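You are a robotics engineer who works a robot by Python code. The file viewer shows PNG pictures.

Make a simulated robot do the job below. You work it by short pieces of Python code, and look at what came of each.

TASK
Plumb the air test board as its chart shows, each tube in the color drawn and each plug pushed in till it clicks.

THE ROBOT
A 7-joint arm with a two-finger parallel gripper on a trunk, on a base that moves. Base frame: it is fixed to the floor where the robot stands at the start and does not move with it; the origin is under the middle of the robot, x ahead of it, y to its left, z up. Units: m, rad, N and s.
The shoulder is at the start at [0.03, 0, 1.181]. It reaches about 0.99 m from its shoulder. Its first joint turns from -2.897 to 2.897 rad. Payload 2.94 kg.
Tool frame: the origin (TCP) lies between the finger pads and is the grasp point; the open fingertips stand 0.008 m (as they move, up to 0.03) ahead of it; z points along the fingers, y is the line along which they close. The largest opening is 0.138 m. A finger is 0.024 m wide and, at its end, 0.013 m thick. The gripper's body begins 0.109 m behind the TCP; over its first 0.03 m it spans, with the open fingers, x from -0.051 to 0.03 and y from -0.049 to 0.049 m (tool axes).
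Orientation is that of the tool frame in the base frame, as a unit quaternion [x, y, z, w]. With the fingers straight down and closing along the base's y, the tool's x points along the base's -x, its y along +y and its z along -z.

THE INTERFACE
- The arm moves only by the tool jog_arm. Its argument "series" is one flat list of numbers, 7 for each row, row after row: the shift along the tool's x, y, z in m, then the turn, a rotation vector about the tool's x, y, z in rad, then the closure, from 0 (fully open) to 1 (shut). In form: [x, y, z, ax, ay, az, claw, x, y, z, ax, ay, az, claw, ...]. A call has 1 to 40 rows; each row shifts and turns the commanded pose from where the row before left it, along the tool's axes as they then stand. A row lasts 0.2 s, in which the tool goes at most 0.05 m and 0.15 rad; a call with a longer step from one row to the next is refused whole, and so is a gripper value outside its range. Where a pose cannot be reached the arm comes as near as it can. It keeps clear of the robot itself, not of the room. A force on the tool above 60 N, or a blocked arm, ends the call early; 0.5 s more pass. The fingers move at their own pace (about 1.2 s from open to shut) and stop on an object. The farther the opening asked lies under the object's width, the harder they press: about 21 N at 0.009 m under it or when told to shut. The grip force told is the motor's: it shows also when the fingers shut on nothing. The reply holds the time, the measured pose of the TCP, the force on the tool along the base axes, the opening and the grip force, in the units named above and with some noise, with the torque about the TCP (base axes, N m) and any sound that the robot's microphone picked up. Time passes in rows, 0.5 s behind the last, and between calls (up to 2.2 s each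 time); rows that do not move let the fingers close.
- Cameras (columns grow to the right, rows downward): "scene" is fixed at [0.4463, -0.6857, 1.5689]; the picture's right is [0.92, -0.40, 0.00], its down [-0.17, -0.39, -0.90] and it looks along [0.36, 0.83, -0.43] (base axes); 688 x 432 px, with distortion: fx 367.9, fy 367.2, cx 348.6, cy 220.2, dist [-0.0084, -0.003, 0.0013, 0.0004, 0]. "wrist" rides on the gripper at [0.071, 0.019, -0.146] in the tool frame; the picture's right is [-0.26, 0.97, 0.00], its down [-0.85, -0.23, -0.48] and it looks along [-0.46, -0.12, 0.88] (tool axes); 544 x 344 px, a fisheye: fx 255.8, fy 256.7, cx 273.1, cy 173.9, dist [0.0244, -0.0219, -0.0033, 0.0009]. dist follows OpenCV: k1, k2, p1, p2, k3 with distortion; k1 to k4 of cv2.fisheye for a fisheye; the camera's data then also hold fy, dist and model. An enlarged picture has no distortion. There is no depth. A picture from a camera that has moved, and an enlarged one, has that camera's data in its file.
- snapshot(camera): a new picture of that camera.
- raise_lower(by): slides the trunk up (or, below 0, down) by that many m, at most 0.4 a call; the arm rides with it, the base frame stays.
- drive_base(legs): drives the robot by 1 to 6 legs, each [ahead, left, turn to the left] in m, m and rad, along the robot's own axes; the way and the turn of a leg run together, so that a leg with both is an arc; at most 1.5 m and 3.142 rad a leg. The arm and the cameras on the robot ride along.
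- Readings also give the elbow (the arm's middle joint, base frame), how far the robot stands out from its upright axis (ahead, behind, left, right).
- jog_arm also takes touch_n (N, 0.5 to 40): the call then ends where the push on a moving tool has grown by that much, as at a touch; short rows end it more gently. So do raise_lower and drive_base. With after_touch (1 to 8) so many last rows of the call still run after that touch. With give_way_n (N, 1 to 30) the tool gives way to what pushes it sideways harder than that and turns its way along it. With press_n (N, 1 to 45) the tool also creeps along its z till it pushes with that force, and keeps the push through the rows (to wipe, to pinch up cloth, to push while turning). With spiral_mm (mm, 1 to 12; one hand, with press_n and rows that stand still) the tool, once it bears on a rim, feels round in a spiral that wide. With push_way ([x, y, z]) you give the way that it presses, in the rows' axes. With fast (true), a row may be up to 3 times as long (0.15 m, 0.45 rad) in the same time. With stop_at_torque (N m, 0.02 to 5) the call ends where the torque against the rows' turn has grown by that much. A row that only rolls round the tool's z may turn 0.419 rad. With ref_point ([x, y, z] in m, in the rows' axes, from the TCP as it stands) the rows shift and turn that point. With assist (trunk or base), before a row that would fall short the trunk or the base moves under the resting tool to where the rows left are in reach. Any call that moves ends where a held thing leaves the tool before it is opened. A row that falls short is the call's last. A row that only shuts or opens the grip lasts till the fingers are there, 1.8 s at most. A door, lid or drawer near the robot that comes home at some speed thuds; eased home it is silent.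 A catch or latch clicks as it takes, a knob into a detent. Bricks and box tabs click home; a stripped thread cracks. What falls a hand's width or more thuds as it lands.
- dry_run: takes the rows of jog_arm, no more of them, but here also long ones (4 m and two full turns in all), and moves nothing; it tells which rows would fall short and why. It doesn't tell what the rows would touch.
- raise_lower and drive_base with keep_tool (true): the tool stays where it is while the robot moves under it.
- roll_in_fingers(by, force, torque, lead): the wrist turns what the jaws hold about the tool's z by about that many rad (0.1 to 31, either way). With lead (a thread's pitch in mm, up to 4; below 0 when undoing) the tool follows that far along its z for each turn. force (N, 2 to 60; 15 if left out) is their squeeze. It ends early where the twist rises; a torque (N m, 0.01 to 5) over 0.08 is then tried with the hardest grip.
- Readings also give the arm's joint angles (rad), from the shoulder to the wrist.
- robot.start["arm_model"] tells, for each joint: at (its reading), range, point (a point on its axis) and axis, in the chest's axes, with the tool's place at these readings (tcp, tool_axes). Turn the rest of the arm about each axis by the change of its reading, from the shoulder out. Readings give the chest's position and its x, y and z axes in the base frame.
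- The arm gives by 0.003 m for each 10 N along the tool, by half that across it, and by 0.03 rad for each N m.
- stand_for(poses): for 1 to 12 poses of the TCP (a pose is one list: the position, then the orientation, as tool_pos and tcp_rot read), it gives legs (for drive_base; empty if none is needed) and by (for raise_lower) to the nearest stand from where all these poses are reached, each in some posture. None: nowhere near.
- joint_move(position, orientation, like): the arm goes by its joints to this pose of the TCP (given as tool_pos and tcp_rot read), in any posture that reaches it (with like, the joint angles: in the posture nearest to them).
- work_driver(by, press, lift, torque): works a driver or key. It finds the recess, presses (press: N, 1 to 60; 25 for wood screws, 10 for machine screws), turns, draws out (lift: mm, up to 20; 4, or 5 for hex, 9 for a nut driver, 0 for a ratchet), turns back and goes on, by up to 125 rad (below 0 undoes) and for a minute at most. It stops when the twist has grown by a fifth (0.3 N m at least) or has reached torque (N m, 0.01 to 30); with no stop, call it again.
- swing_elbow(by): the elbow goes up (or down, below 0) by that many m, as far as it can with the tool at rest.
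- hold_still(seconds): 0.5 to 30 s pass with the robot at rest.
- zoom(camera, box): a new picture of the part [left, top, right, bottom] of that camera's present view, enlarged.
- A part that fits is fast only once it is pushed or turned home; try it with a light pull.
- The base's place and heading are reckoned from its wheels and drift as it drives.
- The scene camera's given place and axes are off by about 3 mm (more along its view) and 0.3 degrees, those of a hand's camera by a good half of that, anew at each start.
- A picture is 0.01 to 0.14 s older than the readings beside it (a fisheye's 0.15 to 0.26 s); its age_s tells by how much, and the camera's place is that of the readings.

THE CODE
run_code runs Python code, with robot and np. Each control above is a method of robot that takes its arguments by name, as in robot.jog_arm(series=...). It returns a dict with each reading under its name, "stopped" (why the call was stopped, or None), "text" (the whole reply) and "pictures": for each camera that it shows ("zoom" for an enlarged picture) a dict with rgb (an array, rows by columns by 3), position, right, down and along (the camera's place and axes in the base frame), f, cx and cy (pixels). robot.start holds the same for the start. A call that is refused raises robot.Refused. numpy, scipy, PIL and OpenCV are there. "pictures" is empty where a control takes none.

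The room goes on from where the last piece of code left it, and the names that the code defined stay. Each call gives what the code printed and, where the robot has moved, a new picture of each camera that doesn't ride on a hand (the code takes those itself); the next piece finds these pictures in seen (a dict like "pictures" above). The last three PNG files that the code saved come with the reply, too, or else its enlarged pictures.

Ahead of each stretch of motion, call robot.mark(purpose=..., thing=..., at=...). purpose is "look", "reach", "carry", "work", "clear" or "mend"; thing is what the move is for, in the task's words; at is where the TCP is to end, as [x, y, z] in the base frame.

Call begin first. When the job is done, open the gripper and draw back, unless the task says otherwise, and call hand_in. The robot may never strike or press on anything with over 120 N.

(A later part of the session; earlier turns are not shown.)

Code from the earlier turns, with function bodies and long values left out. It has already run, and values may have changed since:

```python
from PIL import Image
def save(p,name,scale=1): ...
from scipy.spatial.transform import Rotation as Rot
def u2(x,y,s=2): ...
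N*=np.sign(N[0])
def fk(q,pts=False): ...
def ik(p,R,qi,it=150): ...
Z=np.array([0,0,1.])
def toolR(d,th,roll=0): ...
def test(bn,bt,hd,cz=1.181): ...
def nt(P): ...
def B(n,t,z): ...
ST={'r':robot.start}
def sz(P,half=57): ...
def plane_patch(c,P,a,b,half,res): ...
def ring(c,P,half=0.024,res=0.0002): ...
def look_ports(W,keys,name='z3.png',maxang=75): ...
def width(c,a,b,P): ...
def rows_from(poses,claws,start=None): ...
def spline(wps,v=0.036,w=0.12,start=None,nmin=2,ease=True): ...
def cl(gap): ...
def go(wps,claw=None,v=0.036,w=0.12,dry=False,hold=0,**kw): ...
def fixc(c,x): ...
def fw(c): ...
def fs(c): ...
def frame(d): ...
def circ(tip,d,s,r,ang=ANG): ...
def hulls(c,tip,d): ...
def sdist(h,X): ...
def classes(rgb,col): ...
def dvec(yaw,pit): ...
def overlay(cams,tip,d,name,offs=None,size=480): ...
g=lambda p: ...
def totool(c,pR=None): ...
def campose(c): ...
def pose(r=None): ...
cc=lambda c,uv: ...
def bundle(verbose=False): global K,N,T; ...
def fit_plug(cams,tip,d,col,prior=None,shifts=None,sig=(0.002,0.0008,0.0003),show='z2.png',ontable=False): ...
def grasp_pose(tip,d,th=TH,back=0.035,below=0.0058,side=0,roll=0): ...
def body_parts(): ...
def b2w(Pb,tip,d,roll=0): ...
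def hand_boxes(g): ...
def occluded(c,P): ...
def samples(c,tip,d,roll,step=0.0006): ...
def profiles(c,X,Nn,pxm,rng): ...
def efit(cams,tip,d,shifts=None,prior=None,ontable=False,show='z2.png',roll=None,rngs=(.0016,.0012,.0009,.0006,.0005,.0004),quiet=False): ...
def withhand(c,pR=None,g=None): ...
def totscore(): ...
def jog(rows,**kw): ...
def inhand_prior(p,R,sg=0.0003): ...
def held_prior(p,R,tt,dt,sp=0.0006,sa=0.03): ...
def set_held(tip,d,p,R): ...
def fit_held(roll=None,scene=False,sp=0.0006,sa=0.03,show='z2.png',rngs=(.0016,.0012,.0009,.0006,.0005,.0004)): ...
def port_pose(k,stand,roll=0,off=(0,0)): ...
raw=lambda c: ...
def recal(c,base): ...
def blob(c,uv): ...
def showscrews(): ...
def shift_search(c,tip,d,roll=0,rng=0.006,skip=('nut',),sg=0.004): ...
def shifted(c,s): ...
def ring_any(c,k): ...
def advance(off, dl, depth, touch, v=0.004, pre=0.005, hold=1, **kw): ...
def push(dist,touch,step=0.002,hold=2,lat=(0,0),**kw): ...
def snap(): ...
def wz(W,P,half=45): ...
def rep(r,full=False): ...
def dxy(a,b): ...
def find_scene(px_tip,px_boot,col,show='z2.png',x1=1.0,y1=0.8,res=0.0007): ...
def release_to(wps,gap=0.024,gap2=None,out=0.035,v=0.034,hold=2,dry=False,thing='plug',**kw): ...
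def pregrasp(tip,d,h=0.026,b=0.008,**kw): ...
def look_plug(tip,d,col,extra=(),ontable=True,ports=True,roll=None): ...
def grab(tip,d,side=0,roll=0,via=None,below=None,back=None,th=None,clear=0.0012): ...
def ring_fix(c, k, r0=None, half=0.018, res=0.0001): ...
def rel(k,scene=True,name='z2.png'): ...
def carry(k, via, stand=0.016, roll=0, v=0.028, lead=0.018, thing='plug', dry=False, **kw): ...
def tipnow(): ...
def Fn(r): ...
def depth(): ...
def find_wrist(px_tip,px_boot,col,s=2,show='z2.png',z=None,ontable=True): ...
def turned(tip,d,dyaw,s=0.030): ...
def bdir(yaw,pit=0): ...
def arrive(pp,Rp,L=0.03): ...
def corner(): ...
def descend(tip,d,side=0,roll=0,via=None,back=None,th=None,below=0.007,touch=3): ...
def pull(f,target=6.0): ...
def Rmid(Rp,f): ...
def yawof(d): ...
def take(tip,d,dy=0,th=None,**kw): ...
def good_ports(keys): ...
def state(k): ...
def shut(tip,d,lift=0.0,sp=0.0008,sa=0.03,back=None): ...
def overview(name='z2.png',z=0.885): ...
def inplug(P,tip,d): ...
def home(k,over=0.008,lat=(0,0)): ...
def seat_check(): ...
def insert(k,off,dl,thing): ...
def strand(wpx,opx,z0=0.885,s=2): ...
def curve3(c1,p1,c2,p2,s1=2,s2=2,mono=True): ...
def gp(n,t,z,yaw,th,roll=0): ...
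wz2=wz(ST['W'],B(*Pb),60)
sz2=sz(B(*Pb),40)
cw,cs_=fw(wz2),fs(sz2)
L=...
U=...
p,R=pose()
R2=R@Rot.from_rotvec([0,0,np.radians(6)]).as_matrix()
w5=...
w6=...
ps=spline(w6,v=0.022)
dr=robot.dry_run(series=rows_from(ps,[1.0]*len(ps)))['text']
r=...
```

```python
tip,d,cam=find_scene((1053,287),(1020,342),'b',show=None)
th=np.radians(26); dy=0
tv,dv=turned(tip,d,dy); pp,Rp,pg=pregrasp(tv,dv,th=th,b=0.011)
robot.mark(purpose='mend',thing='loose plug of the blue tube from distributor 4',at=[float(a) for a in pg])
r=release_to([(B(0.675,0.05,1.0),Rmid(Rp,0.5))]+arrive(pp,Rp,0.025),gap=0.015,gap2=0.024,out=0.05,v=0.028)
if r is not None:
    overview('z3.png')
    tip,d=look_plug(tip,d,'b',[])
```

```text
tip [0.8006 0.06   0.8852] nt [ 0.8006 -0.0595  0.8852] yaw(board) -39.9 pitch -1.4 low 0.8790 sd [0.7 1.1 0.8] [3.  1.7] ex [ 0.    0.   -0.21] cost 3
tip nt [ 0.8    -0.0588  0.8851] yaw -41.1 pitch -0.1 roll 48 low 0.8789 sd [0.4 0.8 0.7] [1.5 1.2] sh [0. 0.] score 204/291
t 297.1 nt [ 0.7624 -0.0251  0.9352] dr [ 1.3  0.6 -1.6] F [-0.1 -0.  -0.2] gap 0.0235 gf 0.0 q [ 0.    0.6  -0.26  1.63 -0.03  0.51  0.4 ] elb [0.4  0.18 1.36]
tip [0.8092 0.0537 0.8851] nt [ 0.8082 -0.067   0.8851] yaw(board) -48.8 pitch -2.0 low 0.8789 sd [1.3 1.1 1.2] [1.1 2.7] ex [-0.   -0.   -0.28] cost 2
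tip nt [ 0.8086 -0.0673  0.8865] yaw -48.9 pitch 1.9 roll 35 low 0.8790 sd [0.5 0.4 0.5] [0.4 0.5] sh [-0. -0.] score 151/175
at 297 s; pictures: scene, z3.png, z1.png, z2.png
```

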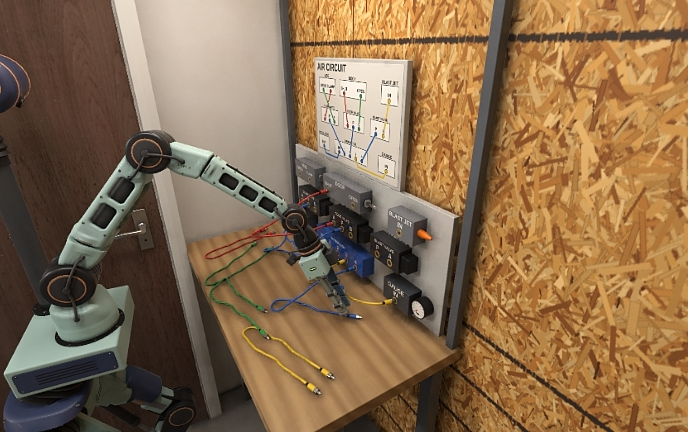

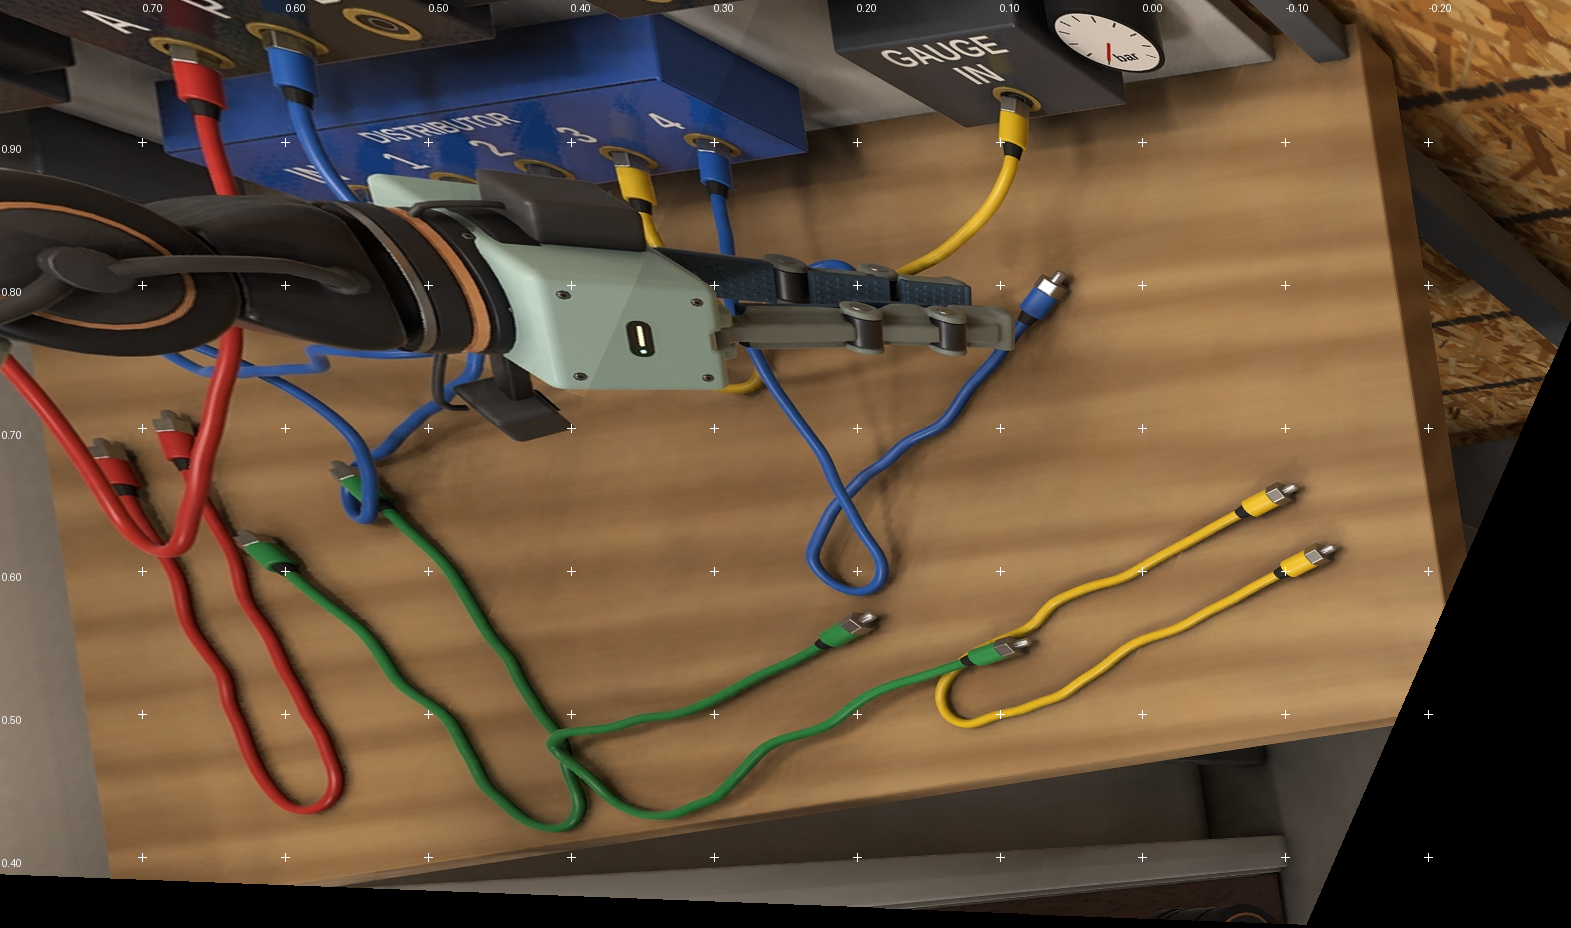

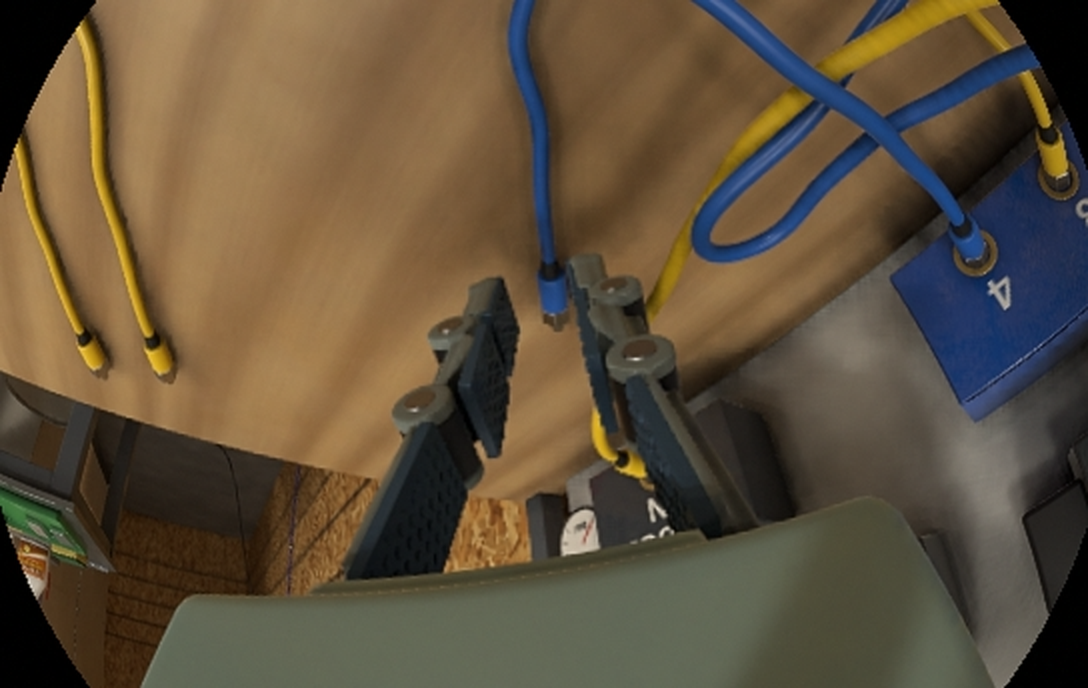

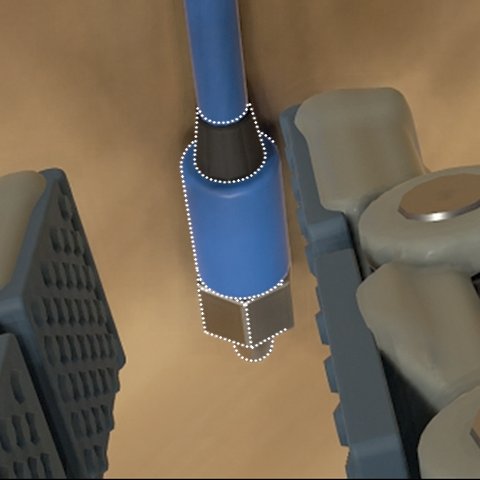

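```python
dy=4
robot.mark(purpose='reach',thing='loose plug of the blue tube from distributor 4',at=[float(a) for a in pg])
if take(tip,d,dy,th):
    t_=tipnow(); print(nt(t_))
    r=carry('BP',[(t_+Z*0.03-N*0.008,0.05),(B(0.805,-0.05,0.975),0.45)],v=0.026,thing='blue plug to blast valve P')
    if r is not None and r['finger_gap']>0.01:
        overview('z4.png')
        o=rel('BP')
        Image.open('z4.png').save('z1.png')
```

```text
t 299.4 nt [ 0.7829 -0.0412  0.9119] dr [ 1.6 -0.4 -0.5] F [-1.2  0.8  0.8] gap 0.0234 gf 0.1 q [-0.04  0.7  -0.32  1.57 -0.03  0.47  0.5 ] elb [0.43 0.19 1.34]
corner z 0.8798 err [2.8 1.7 1.1]
axial err -2.0
t 300.2 nt [ 0.7816 -0.039   0.9108] dr [ 1.9  0.3 -0.2] F [-0.1  0.5  0.5] gap 0.0127 gf 20.4 q [-0.05  0.7  -0.32  1.57 -0.03  0.47  0.5 ] elb [0.43 0.19 1.34]
held tip [-23.3   1.2  39.7] ang 25.9 side 0.1
tip nt [ 0.8088 -0.0665  0.8857] yaw -45.3 pitch 1.4 roll 36 low 0.8786 sd [0.7 0.7 0.8] [0.9 0.9] sh [-0. -0.] score 80/94
held tip [-22.5  -0.1  40.2] ang 26.4 side -0.2
back 35.5 below 6.2
[ 0.8088 -0.0665  0.8857]
t 302.9 nt [ 0.8361 -0.0117  1.0636] dr [0.1 1.2 0.3] F [ 0.5 -0.5 -0.5] gap 0.0127 gf 21.1 q [ 0.36  0.64  0.16  1.17  0.11  0.92 -0.45] elb [0.39 0.12 1.35]
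scene lock [1.1 0.5] 0.82
tip nt [ 0.8742 -0.0117  1.038 ] yaw 0.1 pitch 0.7 roll 37 low 1.0314 sd [0.6 0.2 0.5] [0.5 0.5] sh [-0.   0.   0.1 -0.1] score 111/150
held tip [-22.6  -0.   40. ] ang 26.0 side -0.1
map: tip-port [-16.8   0.3  -0.5]
wrist: tip-port [-16.8  -0.2  -0.7] ring r 0.00877 n 44
two views: tip-port [-16.6  -0.2  -0.6] [0.0001, 0.0001] [0.0001, 0.0001] tip moved [ 0.5 -0.  -0.3] port moved [ 0.3  0.5 -0.2]
at 303 s; pictures: scene, z2.png, z3.png, z1.png
```

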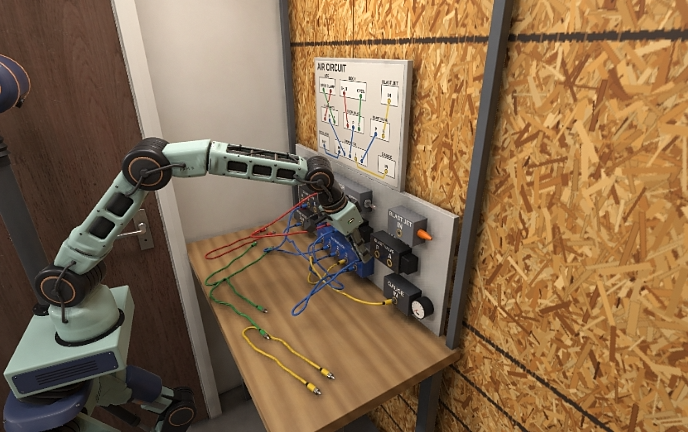

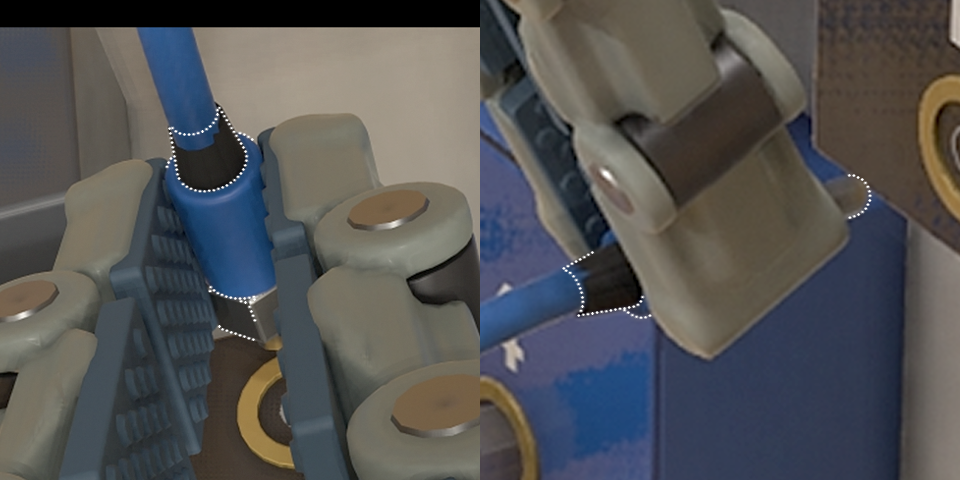

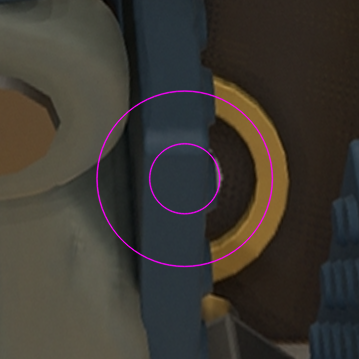

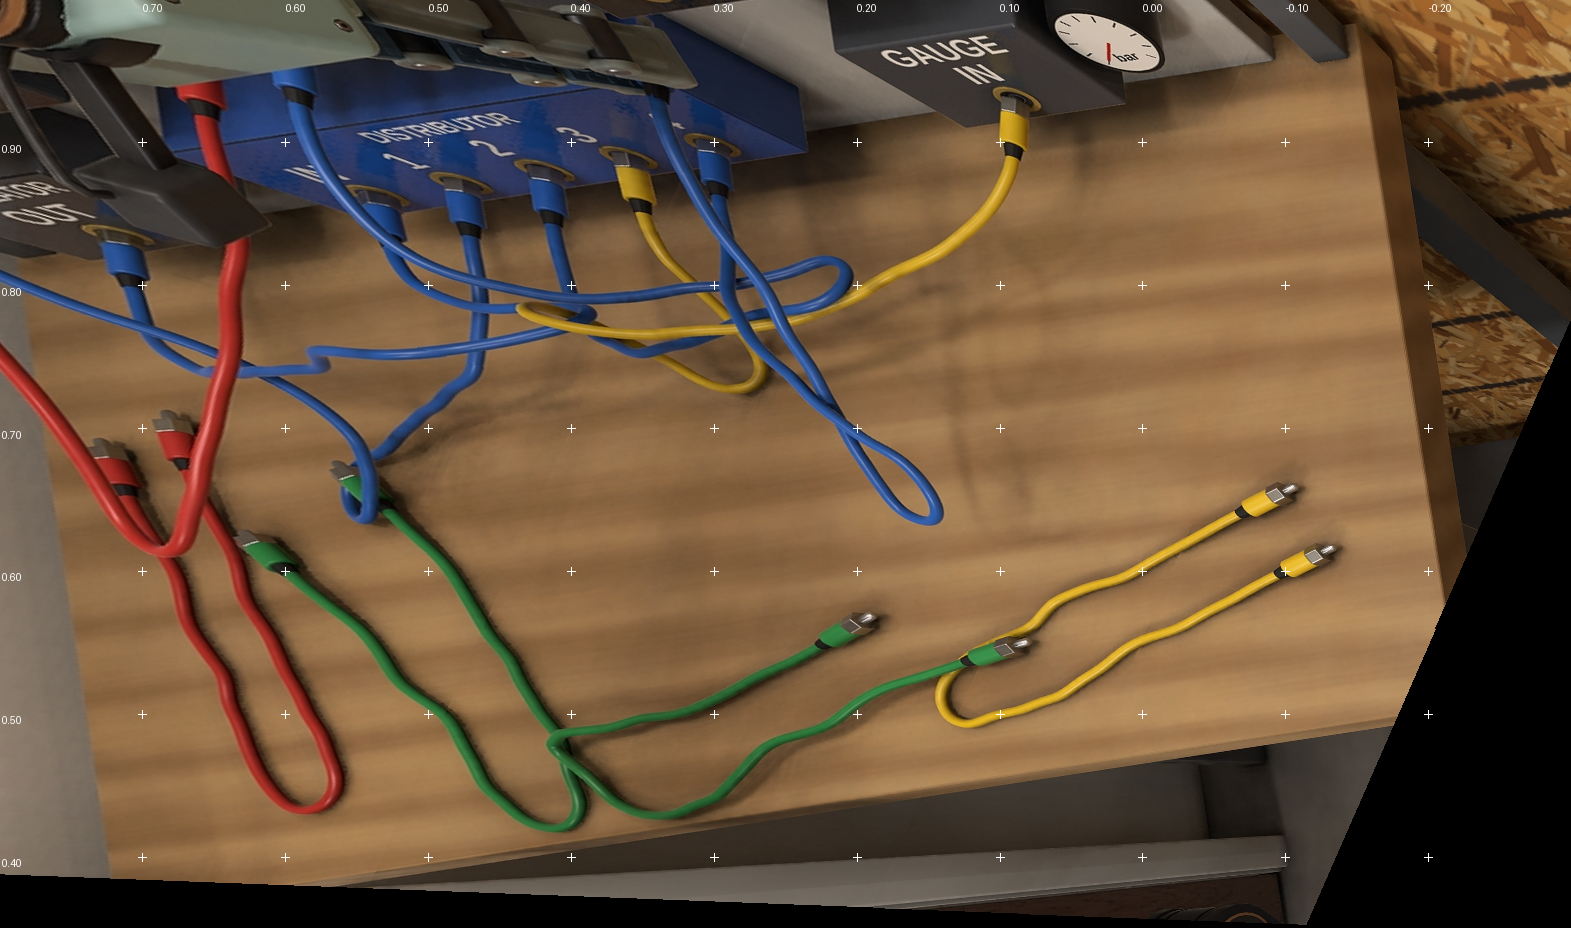

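```python
ok=insert('BP',np.array([-0.0167,-0.0001,-0.0006]),o['d'],'blue plug into blast valve P')
print(ok)
overview('z1.png')
tip,d,cam=find_scene((872,617),(820,643),'g')
```

```text
t 305.7 nt [ 0.8575 -0.0129  1.0643] dr [-0.6  1.1 -0.9] F [-2.8  1.3  0.6] gap 0.0127 gf 21.4 q [ 0.33  0.72  0.14  1.01  0.09  1.   -0.43] elb [0.41 0.11 1.33]
   > stopped in row 9: the force on the tool changed by as much as was asked; the commanded pose now lies on the ro
tip-port [ 4.3 -1.  -0.6] moment [-0.0109  0.0623  0.06  ]
seated: pitch -2.0 yaw 0.9 score 68 tip-P0 [ 4.2 -0.7 -1.5]
t 307.1 nt [ 0.8646 -0.0126  1.065 ] dr [-0.1  0.1 -0.7] F [-13.    2.3  -0.2] gap 0.0127 gf 20.9 q [ 0.31  0.75  0.14  0.95  0.08  1.03 -0.42] elb [0.42 0.11 1.32]
   > heard: snap
tip-port [11.3 -0.8  0. ]
t 307.9 nt [ 0.8642 -0.0119  1.0644] dr [0.6 1.5 0.1] F [ 3.4 -0.5 -1. ] gap 0.0127 gf 20.4 q [ 0.32  0.72  0.14  1.01  0.09  0.98 -0.43] elb [0.41 0.11 1.33]
tip-port [11.4 -0.2  0.1]
done BP (0.01139428610092041, 3.3599092544099247)
True
tip [0.5699 0.185  0.8854] nt [0.591  0.0984 0.8854] yaw(board) -70.7 pitch -0.3 low 0.8790 sd [0.4 1.2 0.8] [2.4 1.4] ex [ 0.   0.  -0.2] cost 3
tip nt [0.5915 0.0989 0.8866] yaw -69.8 pitch 2.2 roll 33 low 0.8789 sd [0.2 0.9 0.6] [0.6 0.6] sh [0. 0.] score 197/267
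at 308 s; pictures: scene, z3.png, z1.png, z2.png
```

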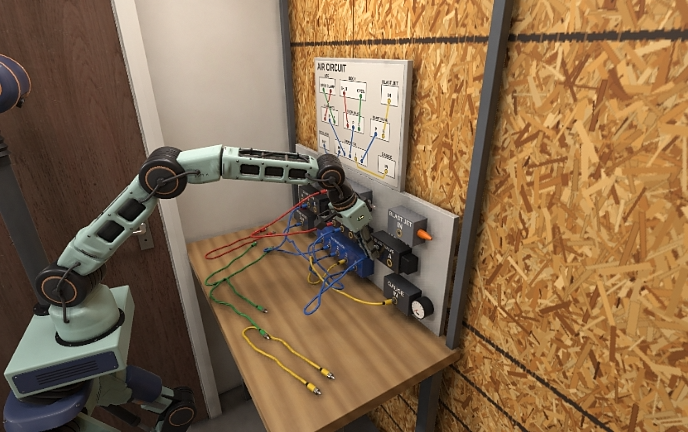

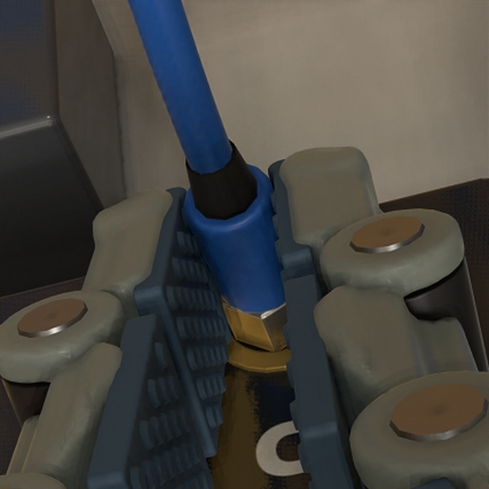

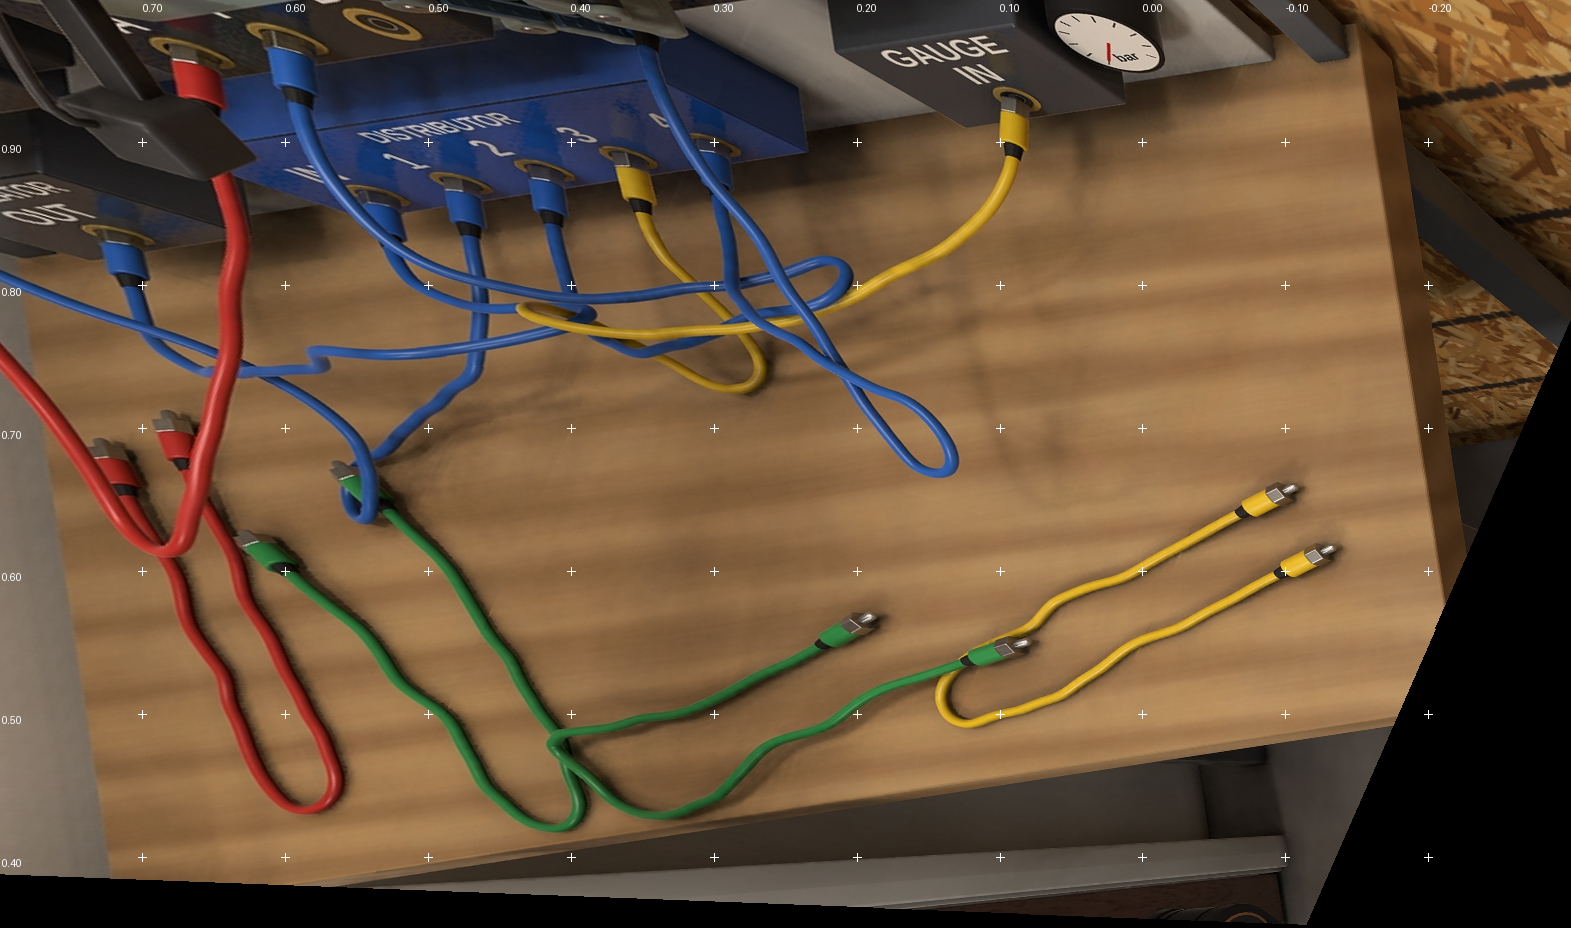

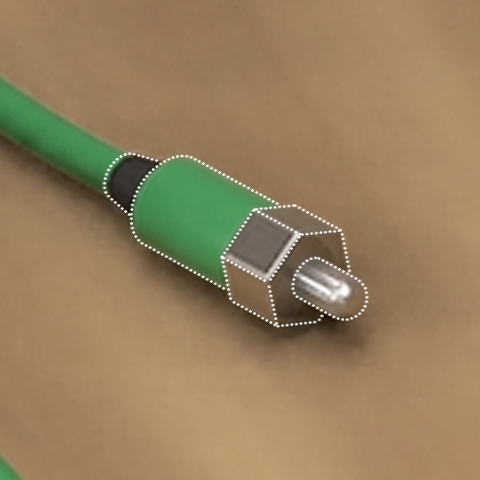

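```python
th=np.radians(26); dy=6
tv,dv=turned(tip,d,dy); pp,Rp,pg=pregrasp(tv,dv,th=th,b=0.011)
robot.mark(purpose='reach',thing='first plug of the green tube for door valve B',at=[float(a) for a in pg])
r=release_to([(B(0.70,0.06,1.08),Rmid(Rp,0.45))]+arrive(pp,Rp),gap2=0.025)
if r is not None: tip,d=look_plug(tip,d,'g',[cam])
```

```text
t 312.3 nt [0.5669 0.1449 0.9414] dr [ 0.7 -0.2  1.4] F [0.2 0.1 0. ] gap 0.0242 gf 0.1 q [-0.2   0.16  0.04  2.3  -0.8   0.66  1.84] elb [0.27 0.24 1.43]
tip [0.5698 0.184  0.8869] nt [0.5908 0.0975 0.8869] yaw(board) -70.5 pitch 2.0 low 0.8790 sd [0.4 0.6 0.5] [1.  1.8] ex [-0.   -0.   -0.22  0.09 -0.37 -0.22] cost 5
tip nt [0.5909 0.0982 0.8867] yaw -70.1 pitch 2.4 roll 34 low 0.8789 sd [0.3 0.5 0.5] [0.3 0.4] sh [-0.  -0.   0.1  0.1] score 366/466
at 312 s; pictures: scene, z1.png, z2.png
```

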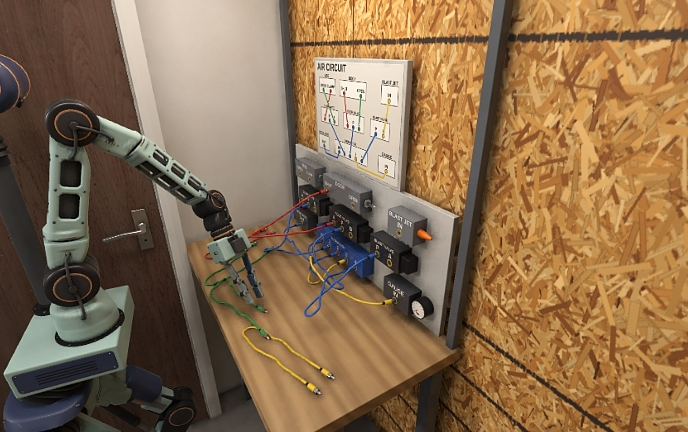

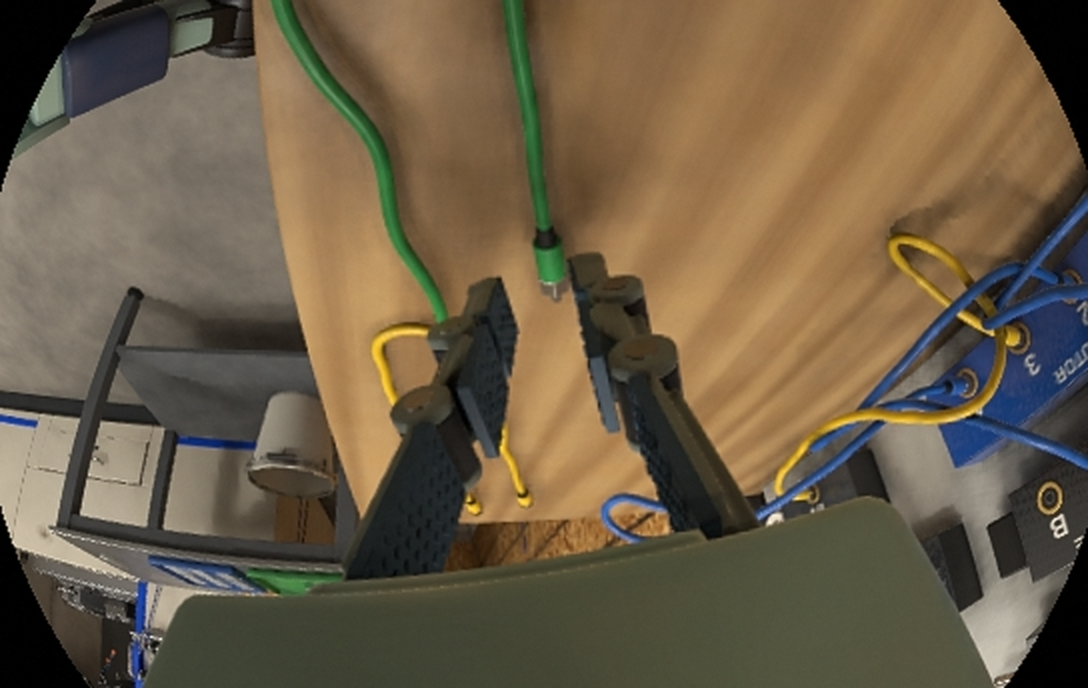

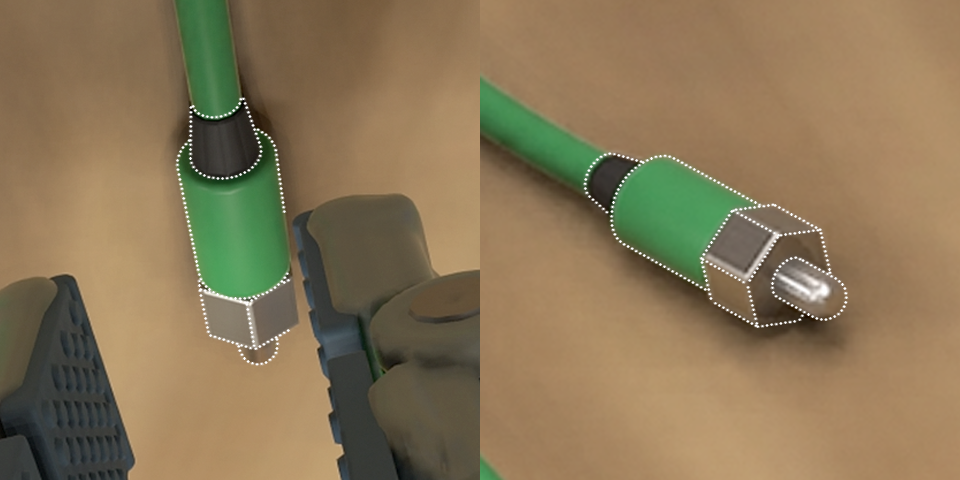

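```python
if take(tip,d,dy,th):
    t_=tipnow(); print(nt(t_))
    r=carry('DB',[(t_+Z*0.035+N*0.015,0.07),(B(0.72,0.10,1.015),0.55)],v=0.028,thing='green plug to door valve B')
    if r is not None and r['finger_gap']>0.01:
        overview('z4.png')
        o=rel('DB')
        Image.open('z4.png').save('z1.png')
```

```text
t 314.9 nt [0.5764 0.1379 0.9122] dr [ 0.5  0.2 -0.1] F [-0.1 -0.6  1. ] gap 0.0242 gf 0.1 q [-0.22  0.25  0.01  2.3  -0.92  0.59  1.97] elb [0.3  0.24 1.42]
   > stopped in row 10: the force on the tool changed by as much as was asked; the commanded pose now lies on the r
corner z 0.8801 err [-1.7 -1.2  3.9]
axial err 3.2
t 315.7 nt [0.5787 0.1346 0.9124] dr [-0.  -2.4 -0.9] F [-0.8 -1.1  1.1] gap 0.0124 gf 20.6 q [-0.21  0.25  0.    2.3  -0.92  0.59  1.96] elb [0.3  0.24 1.42]
held tip [-21.4  -2.   40.8] ang 26.1 side -0.1
tip nt [0.5953 0.0998 0.8865] yaw -65.0 pitch 2.0 roll 35 low 0.8789 sd [0.5 0.9 0.8] [0.9 0.9] sh [ 0. -0.] score 83/94
held tip [-21.5  -0.4  41.1] ang 26.5 side -1.1
back 35.0 below 5.0
[0.5953 0.0998 0.8865]
t 319.0 nt [0.8377 0.1275 1.066 ] dr [ 1.   0.8 -0.7] F [ 0.2  0.2 -0.6] gap 0.0124 gf 20.8 q [ 0.21  0.52  0.27  1.36 -0.08  0.81 -0.14] elb [0.37 0.17 1.38]
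scene lock [ 0.5 -0.5] 0.84
tip nt [0.8754 0.1278 1.0389] yaw 0.0 pitch 0.6 roll 33 low 1.0324 sd [0.6 0.2 0.5] [0.6 0.5] sh [ 0.  -0.  -0.  -0.1] score 130/160
held tip [-21.5  -0.3  41.2] ang 26.2 side -1.0
map: tip-port [-15.6  -0.5   0.4]
wrist: tip-port [-15.6  -0.3   0.9] ring r 0.00888 n 52
two views: tip-port [-15.1  -0.3   0.7] [0.0002, 0.0002] [0.0002, 0.0002] tip moved [0.1 0.  0.2] port moved [-0.3 -0.1 -0.1]
at 319 s; pictures: scene, z2.png, z3.png, z1.png
```

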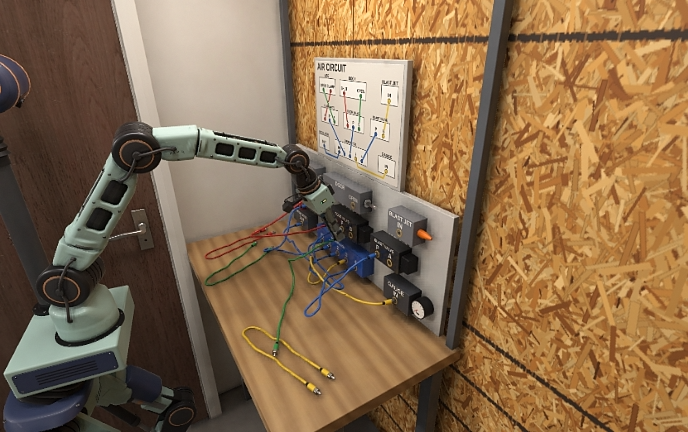

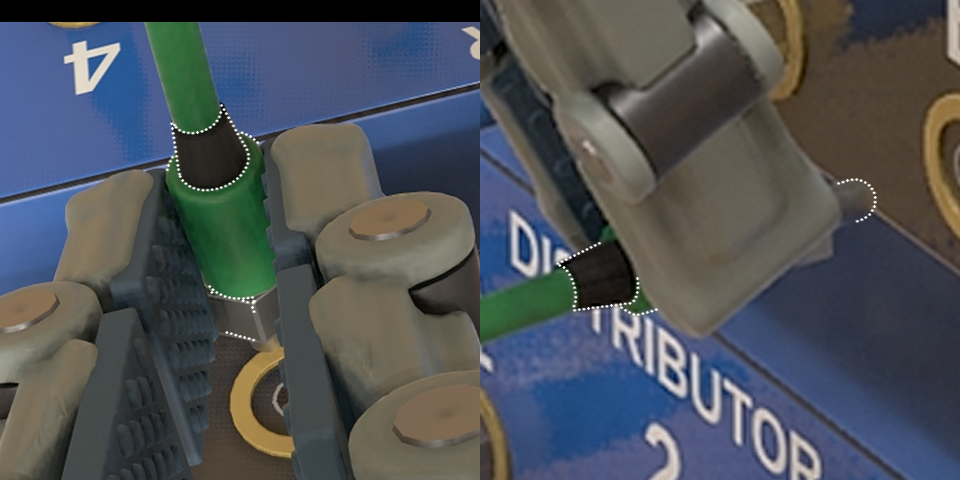

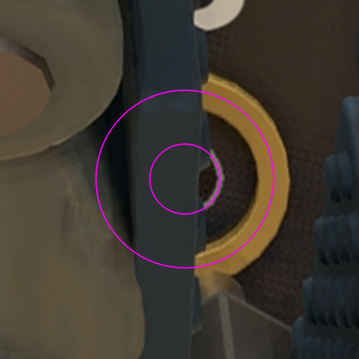

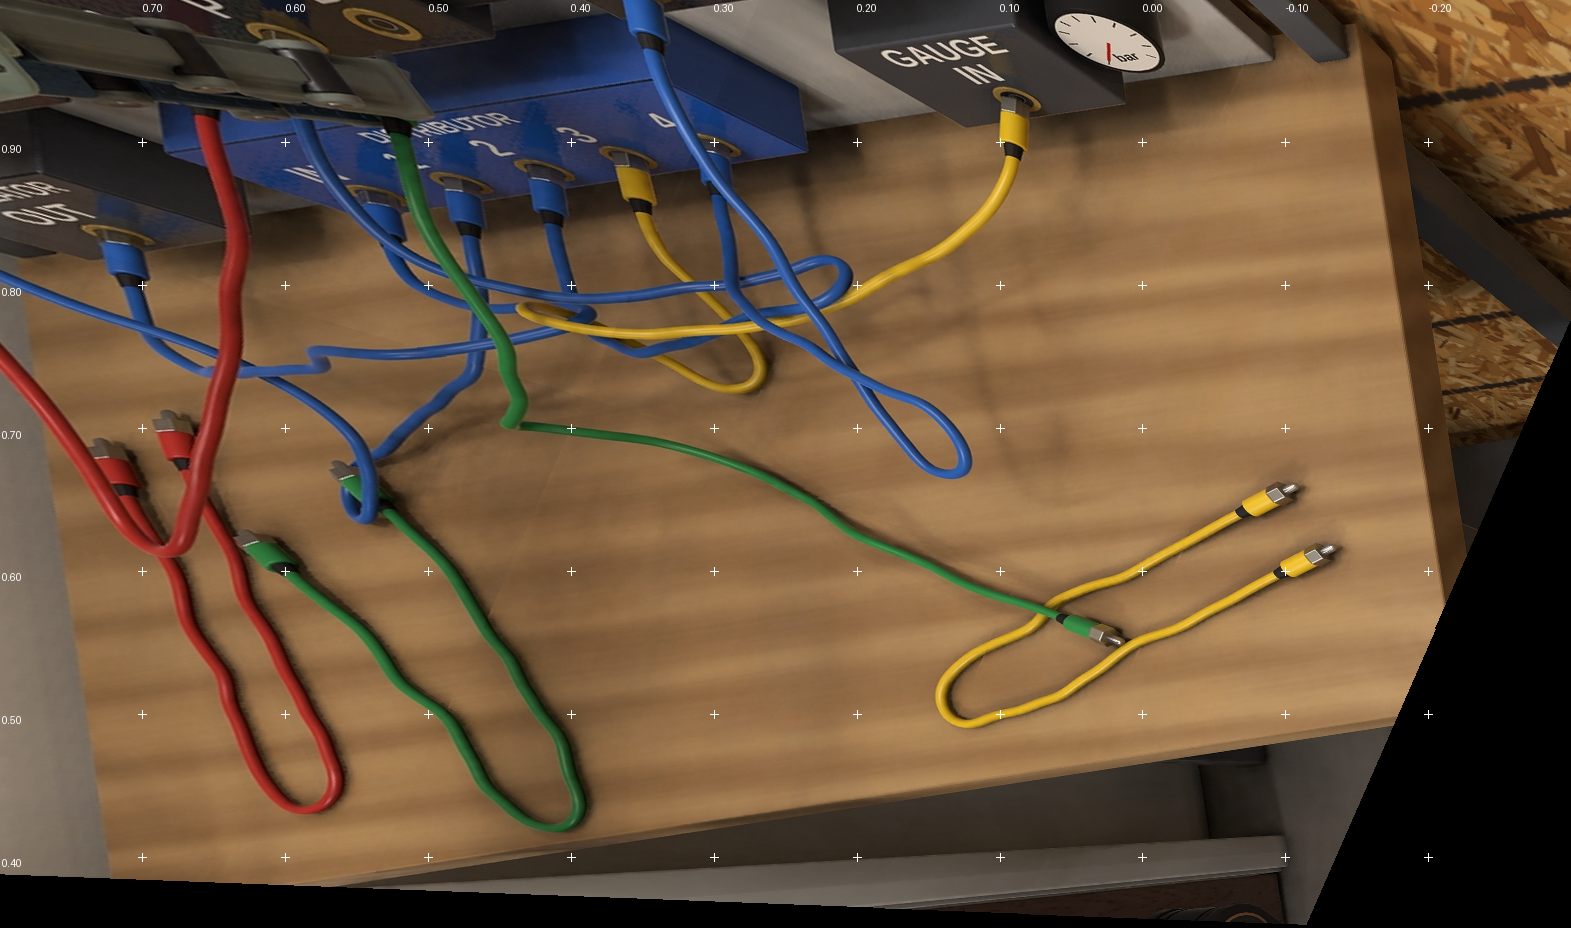

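```python
ok=insert('DB',np.array([-0.0153,-0.0003,0.0007]),o['d'],'green plug into door valve B')
print(ok)
overview('z1.png')
```

```text
t 321.6 nt [0.858  0.1281 1.0638] dr [-0.1  0.3  0.7] F [-0.2  0.9 -0.4] gap 0.0124 gf 20.6 q [ 0.18  0.59  0.26  1.26 -0.09  0.87 -0.13] elb [0.39 0.16 1.36]
   > stopped in row 8: the force on the tool changed by as much as was asked; the commanded pose now lies on the ro
tip-port [ 4.7  0.2 -2. ] moment [0.0272 0.0465 0.    ]
seated: pitch 2.3 yaw 0.4 score 72 tip-P0 [ 4.7  0.3 -0.9]
t 323.2 nt [0.8653 0.1273 1.0642] dr [-0.3  1.3 -0.5] F [-14.2   0.4  -0.6] gap 0.0124 gf 20.8 q [ 0.17  0.63  0.25  1.18 -0.1   0.93 -0.12] elb [0.41 0.16 1.35]
   > heard: snap
tip-port [11.5 -0.6 -2.3]
t 324.4 nt [0.8658 0.1277 1.0652] dr [ 0.9  0.5 -0. ] F [ 4.1  1.1 -2.3] gap 0.0124 gf 21.1 q [ 0.18  0.6   0.25  1.23 -0.09  0.87 -0.13] elb [0.4  0.16 1.36]
tip-port [12.6 -0.1 -0.4]
done DB (0.01258300210237572, 4.0749170049278955)
True
at 324 s; pictures: scene, z3.png, z1.png
```

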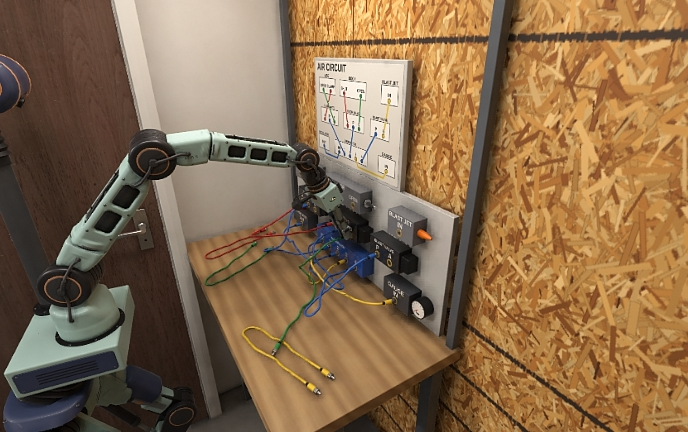

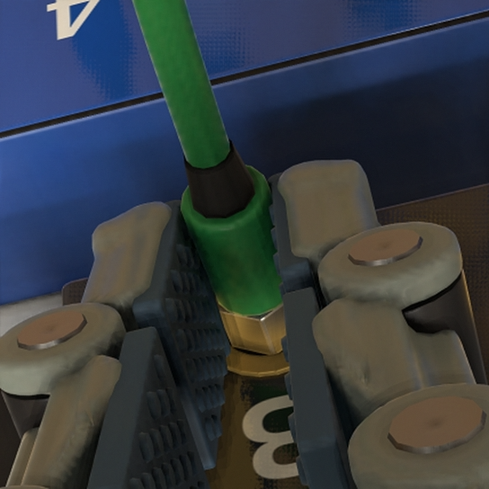

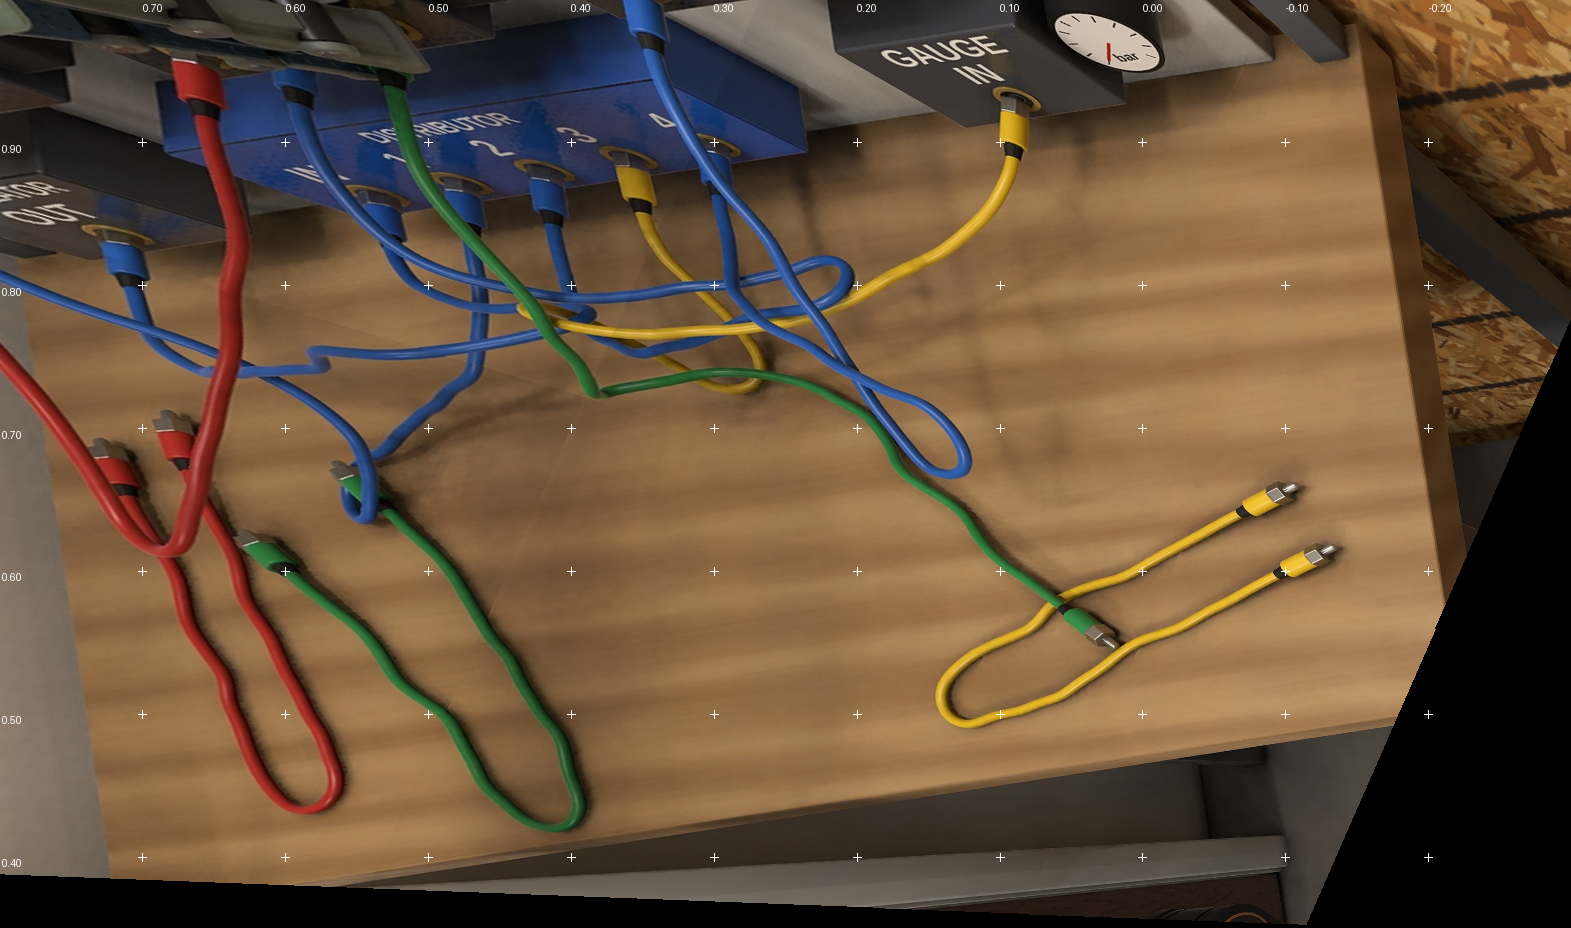

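```python
tip,d,cam=find_scene((1115,646),(1062,606),'g',show='z3.png')
th=np.radians(22); dy=6
tv,dv=turned(tip,d,dy); pp,Rp,pg=pregrasp(tv,dv,th=th,b=0.006)
robot.mark(purpose='reach',thing='second plug of the green tube for door OPEN',at=[float(a) for a in pg])
r=release_to([(B(0.70,0.06,1.11),Rmid(Rp,0.35)),(B(0.61,0.0,1.04),Rmid(Rp,0.85))]+arrive(pp,Rp),gap2=0.025)
if r is not None: tip,d=look_plug(tip,d,'g',[cam])
```

```text
tip [0.5464 0.0177 0.8854] nt [ 0.543  -0.0636  0.8854] yaw(board) -135.4 pitch -0.7 low 0.8790 sd [0.4 1.  0.8] [2.  1.4] ex [-0.   0.  -0.2] cost 2
tip nt [ 0.5429 -0.0634  0.8849] yaw -136.4 pitch -1.6 roll 44 low 0.8790 sd [0.2 0.7 0.6] [0.4 0.5] sh [-0.  0.] score 232/281
t 331.1 nt [ 0.5668 -0.0332  0.9413] dr [ 1.3 -1.1  0.8] F [ 0.   0.  -0.4] gap 0.0243 gf 0.1 q [ 0.03  0.49 -0.28  1.76 -0.25  1.02  1.99] elb [0.37 0.18 1.38]
tip [0.5441 0.0177 0.8851] nt [ 0.5407 -0.0632  0.8851] yaw(board) -137.4 pitch -2.9 low 0.8791 sd [0.5 0.6 0.7] [0.9 1.6] ex [-0.01  0.   -0.25  1.29 -0.3  -0.26] cost 8
tip nt [ 0.5413 -0.0631  0.8849] yaw -136.8 pitch -2.4 roll 44 low 0.8791 sd [0.3 0.4 0.6] [0.2 0.5] sh [-0.   0.  -0.1 -0.3] score 432/532
at 331 s; pictures: scene, z3.png, z1.png, z2.png
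```

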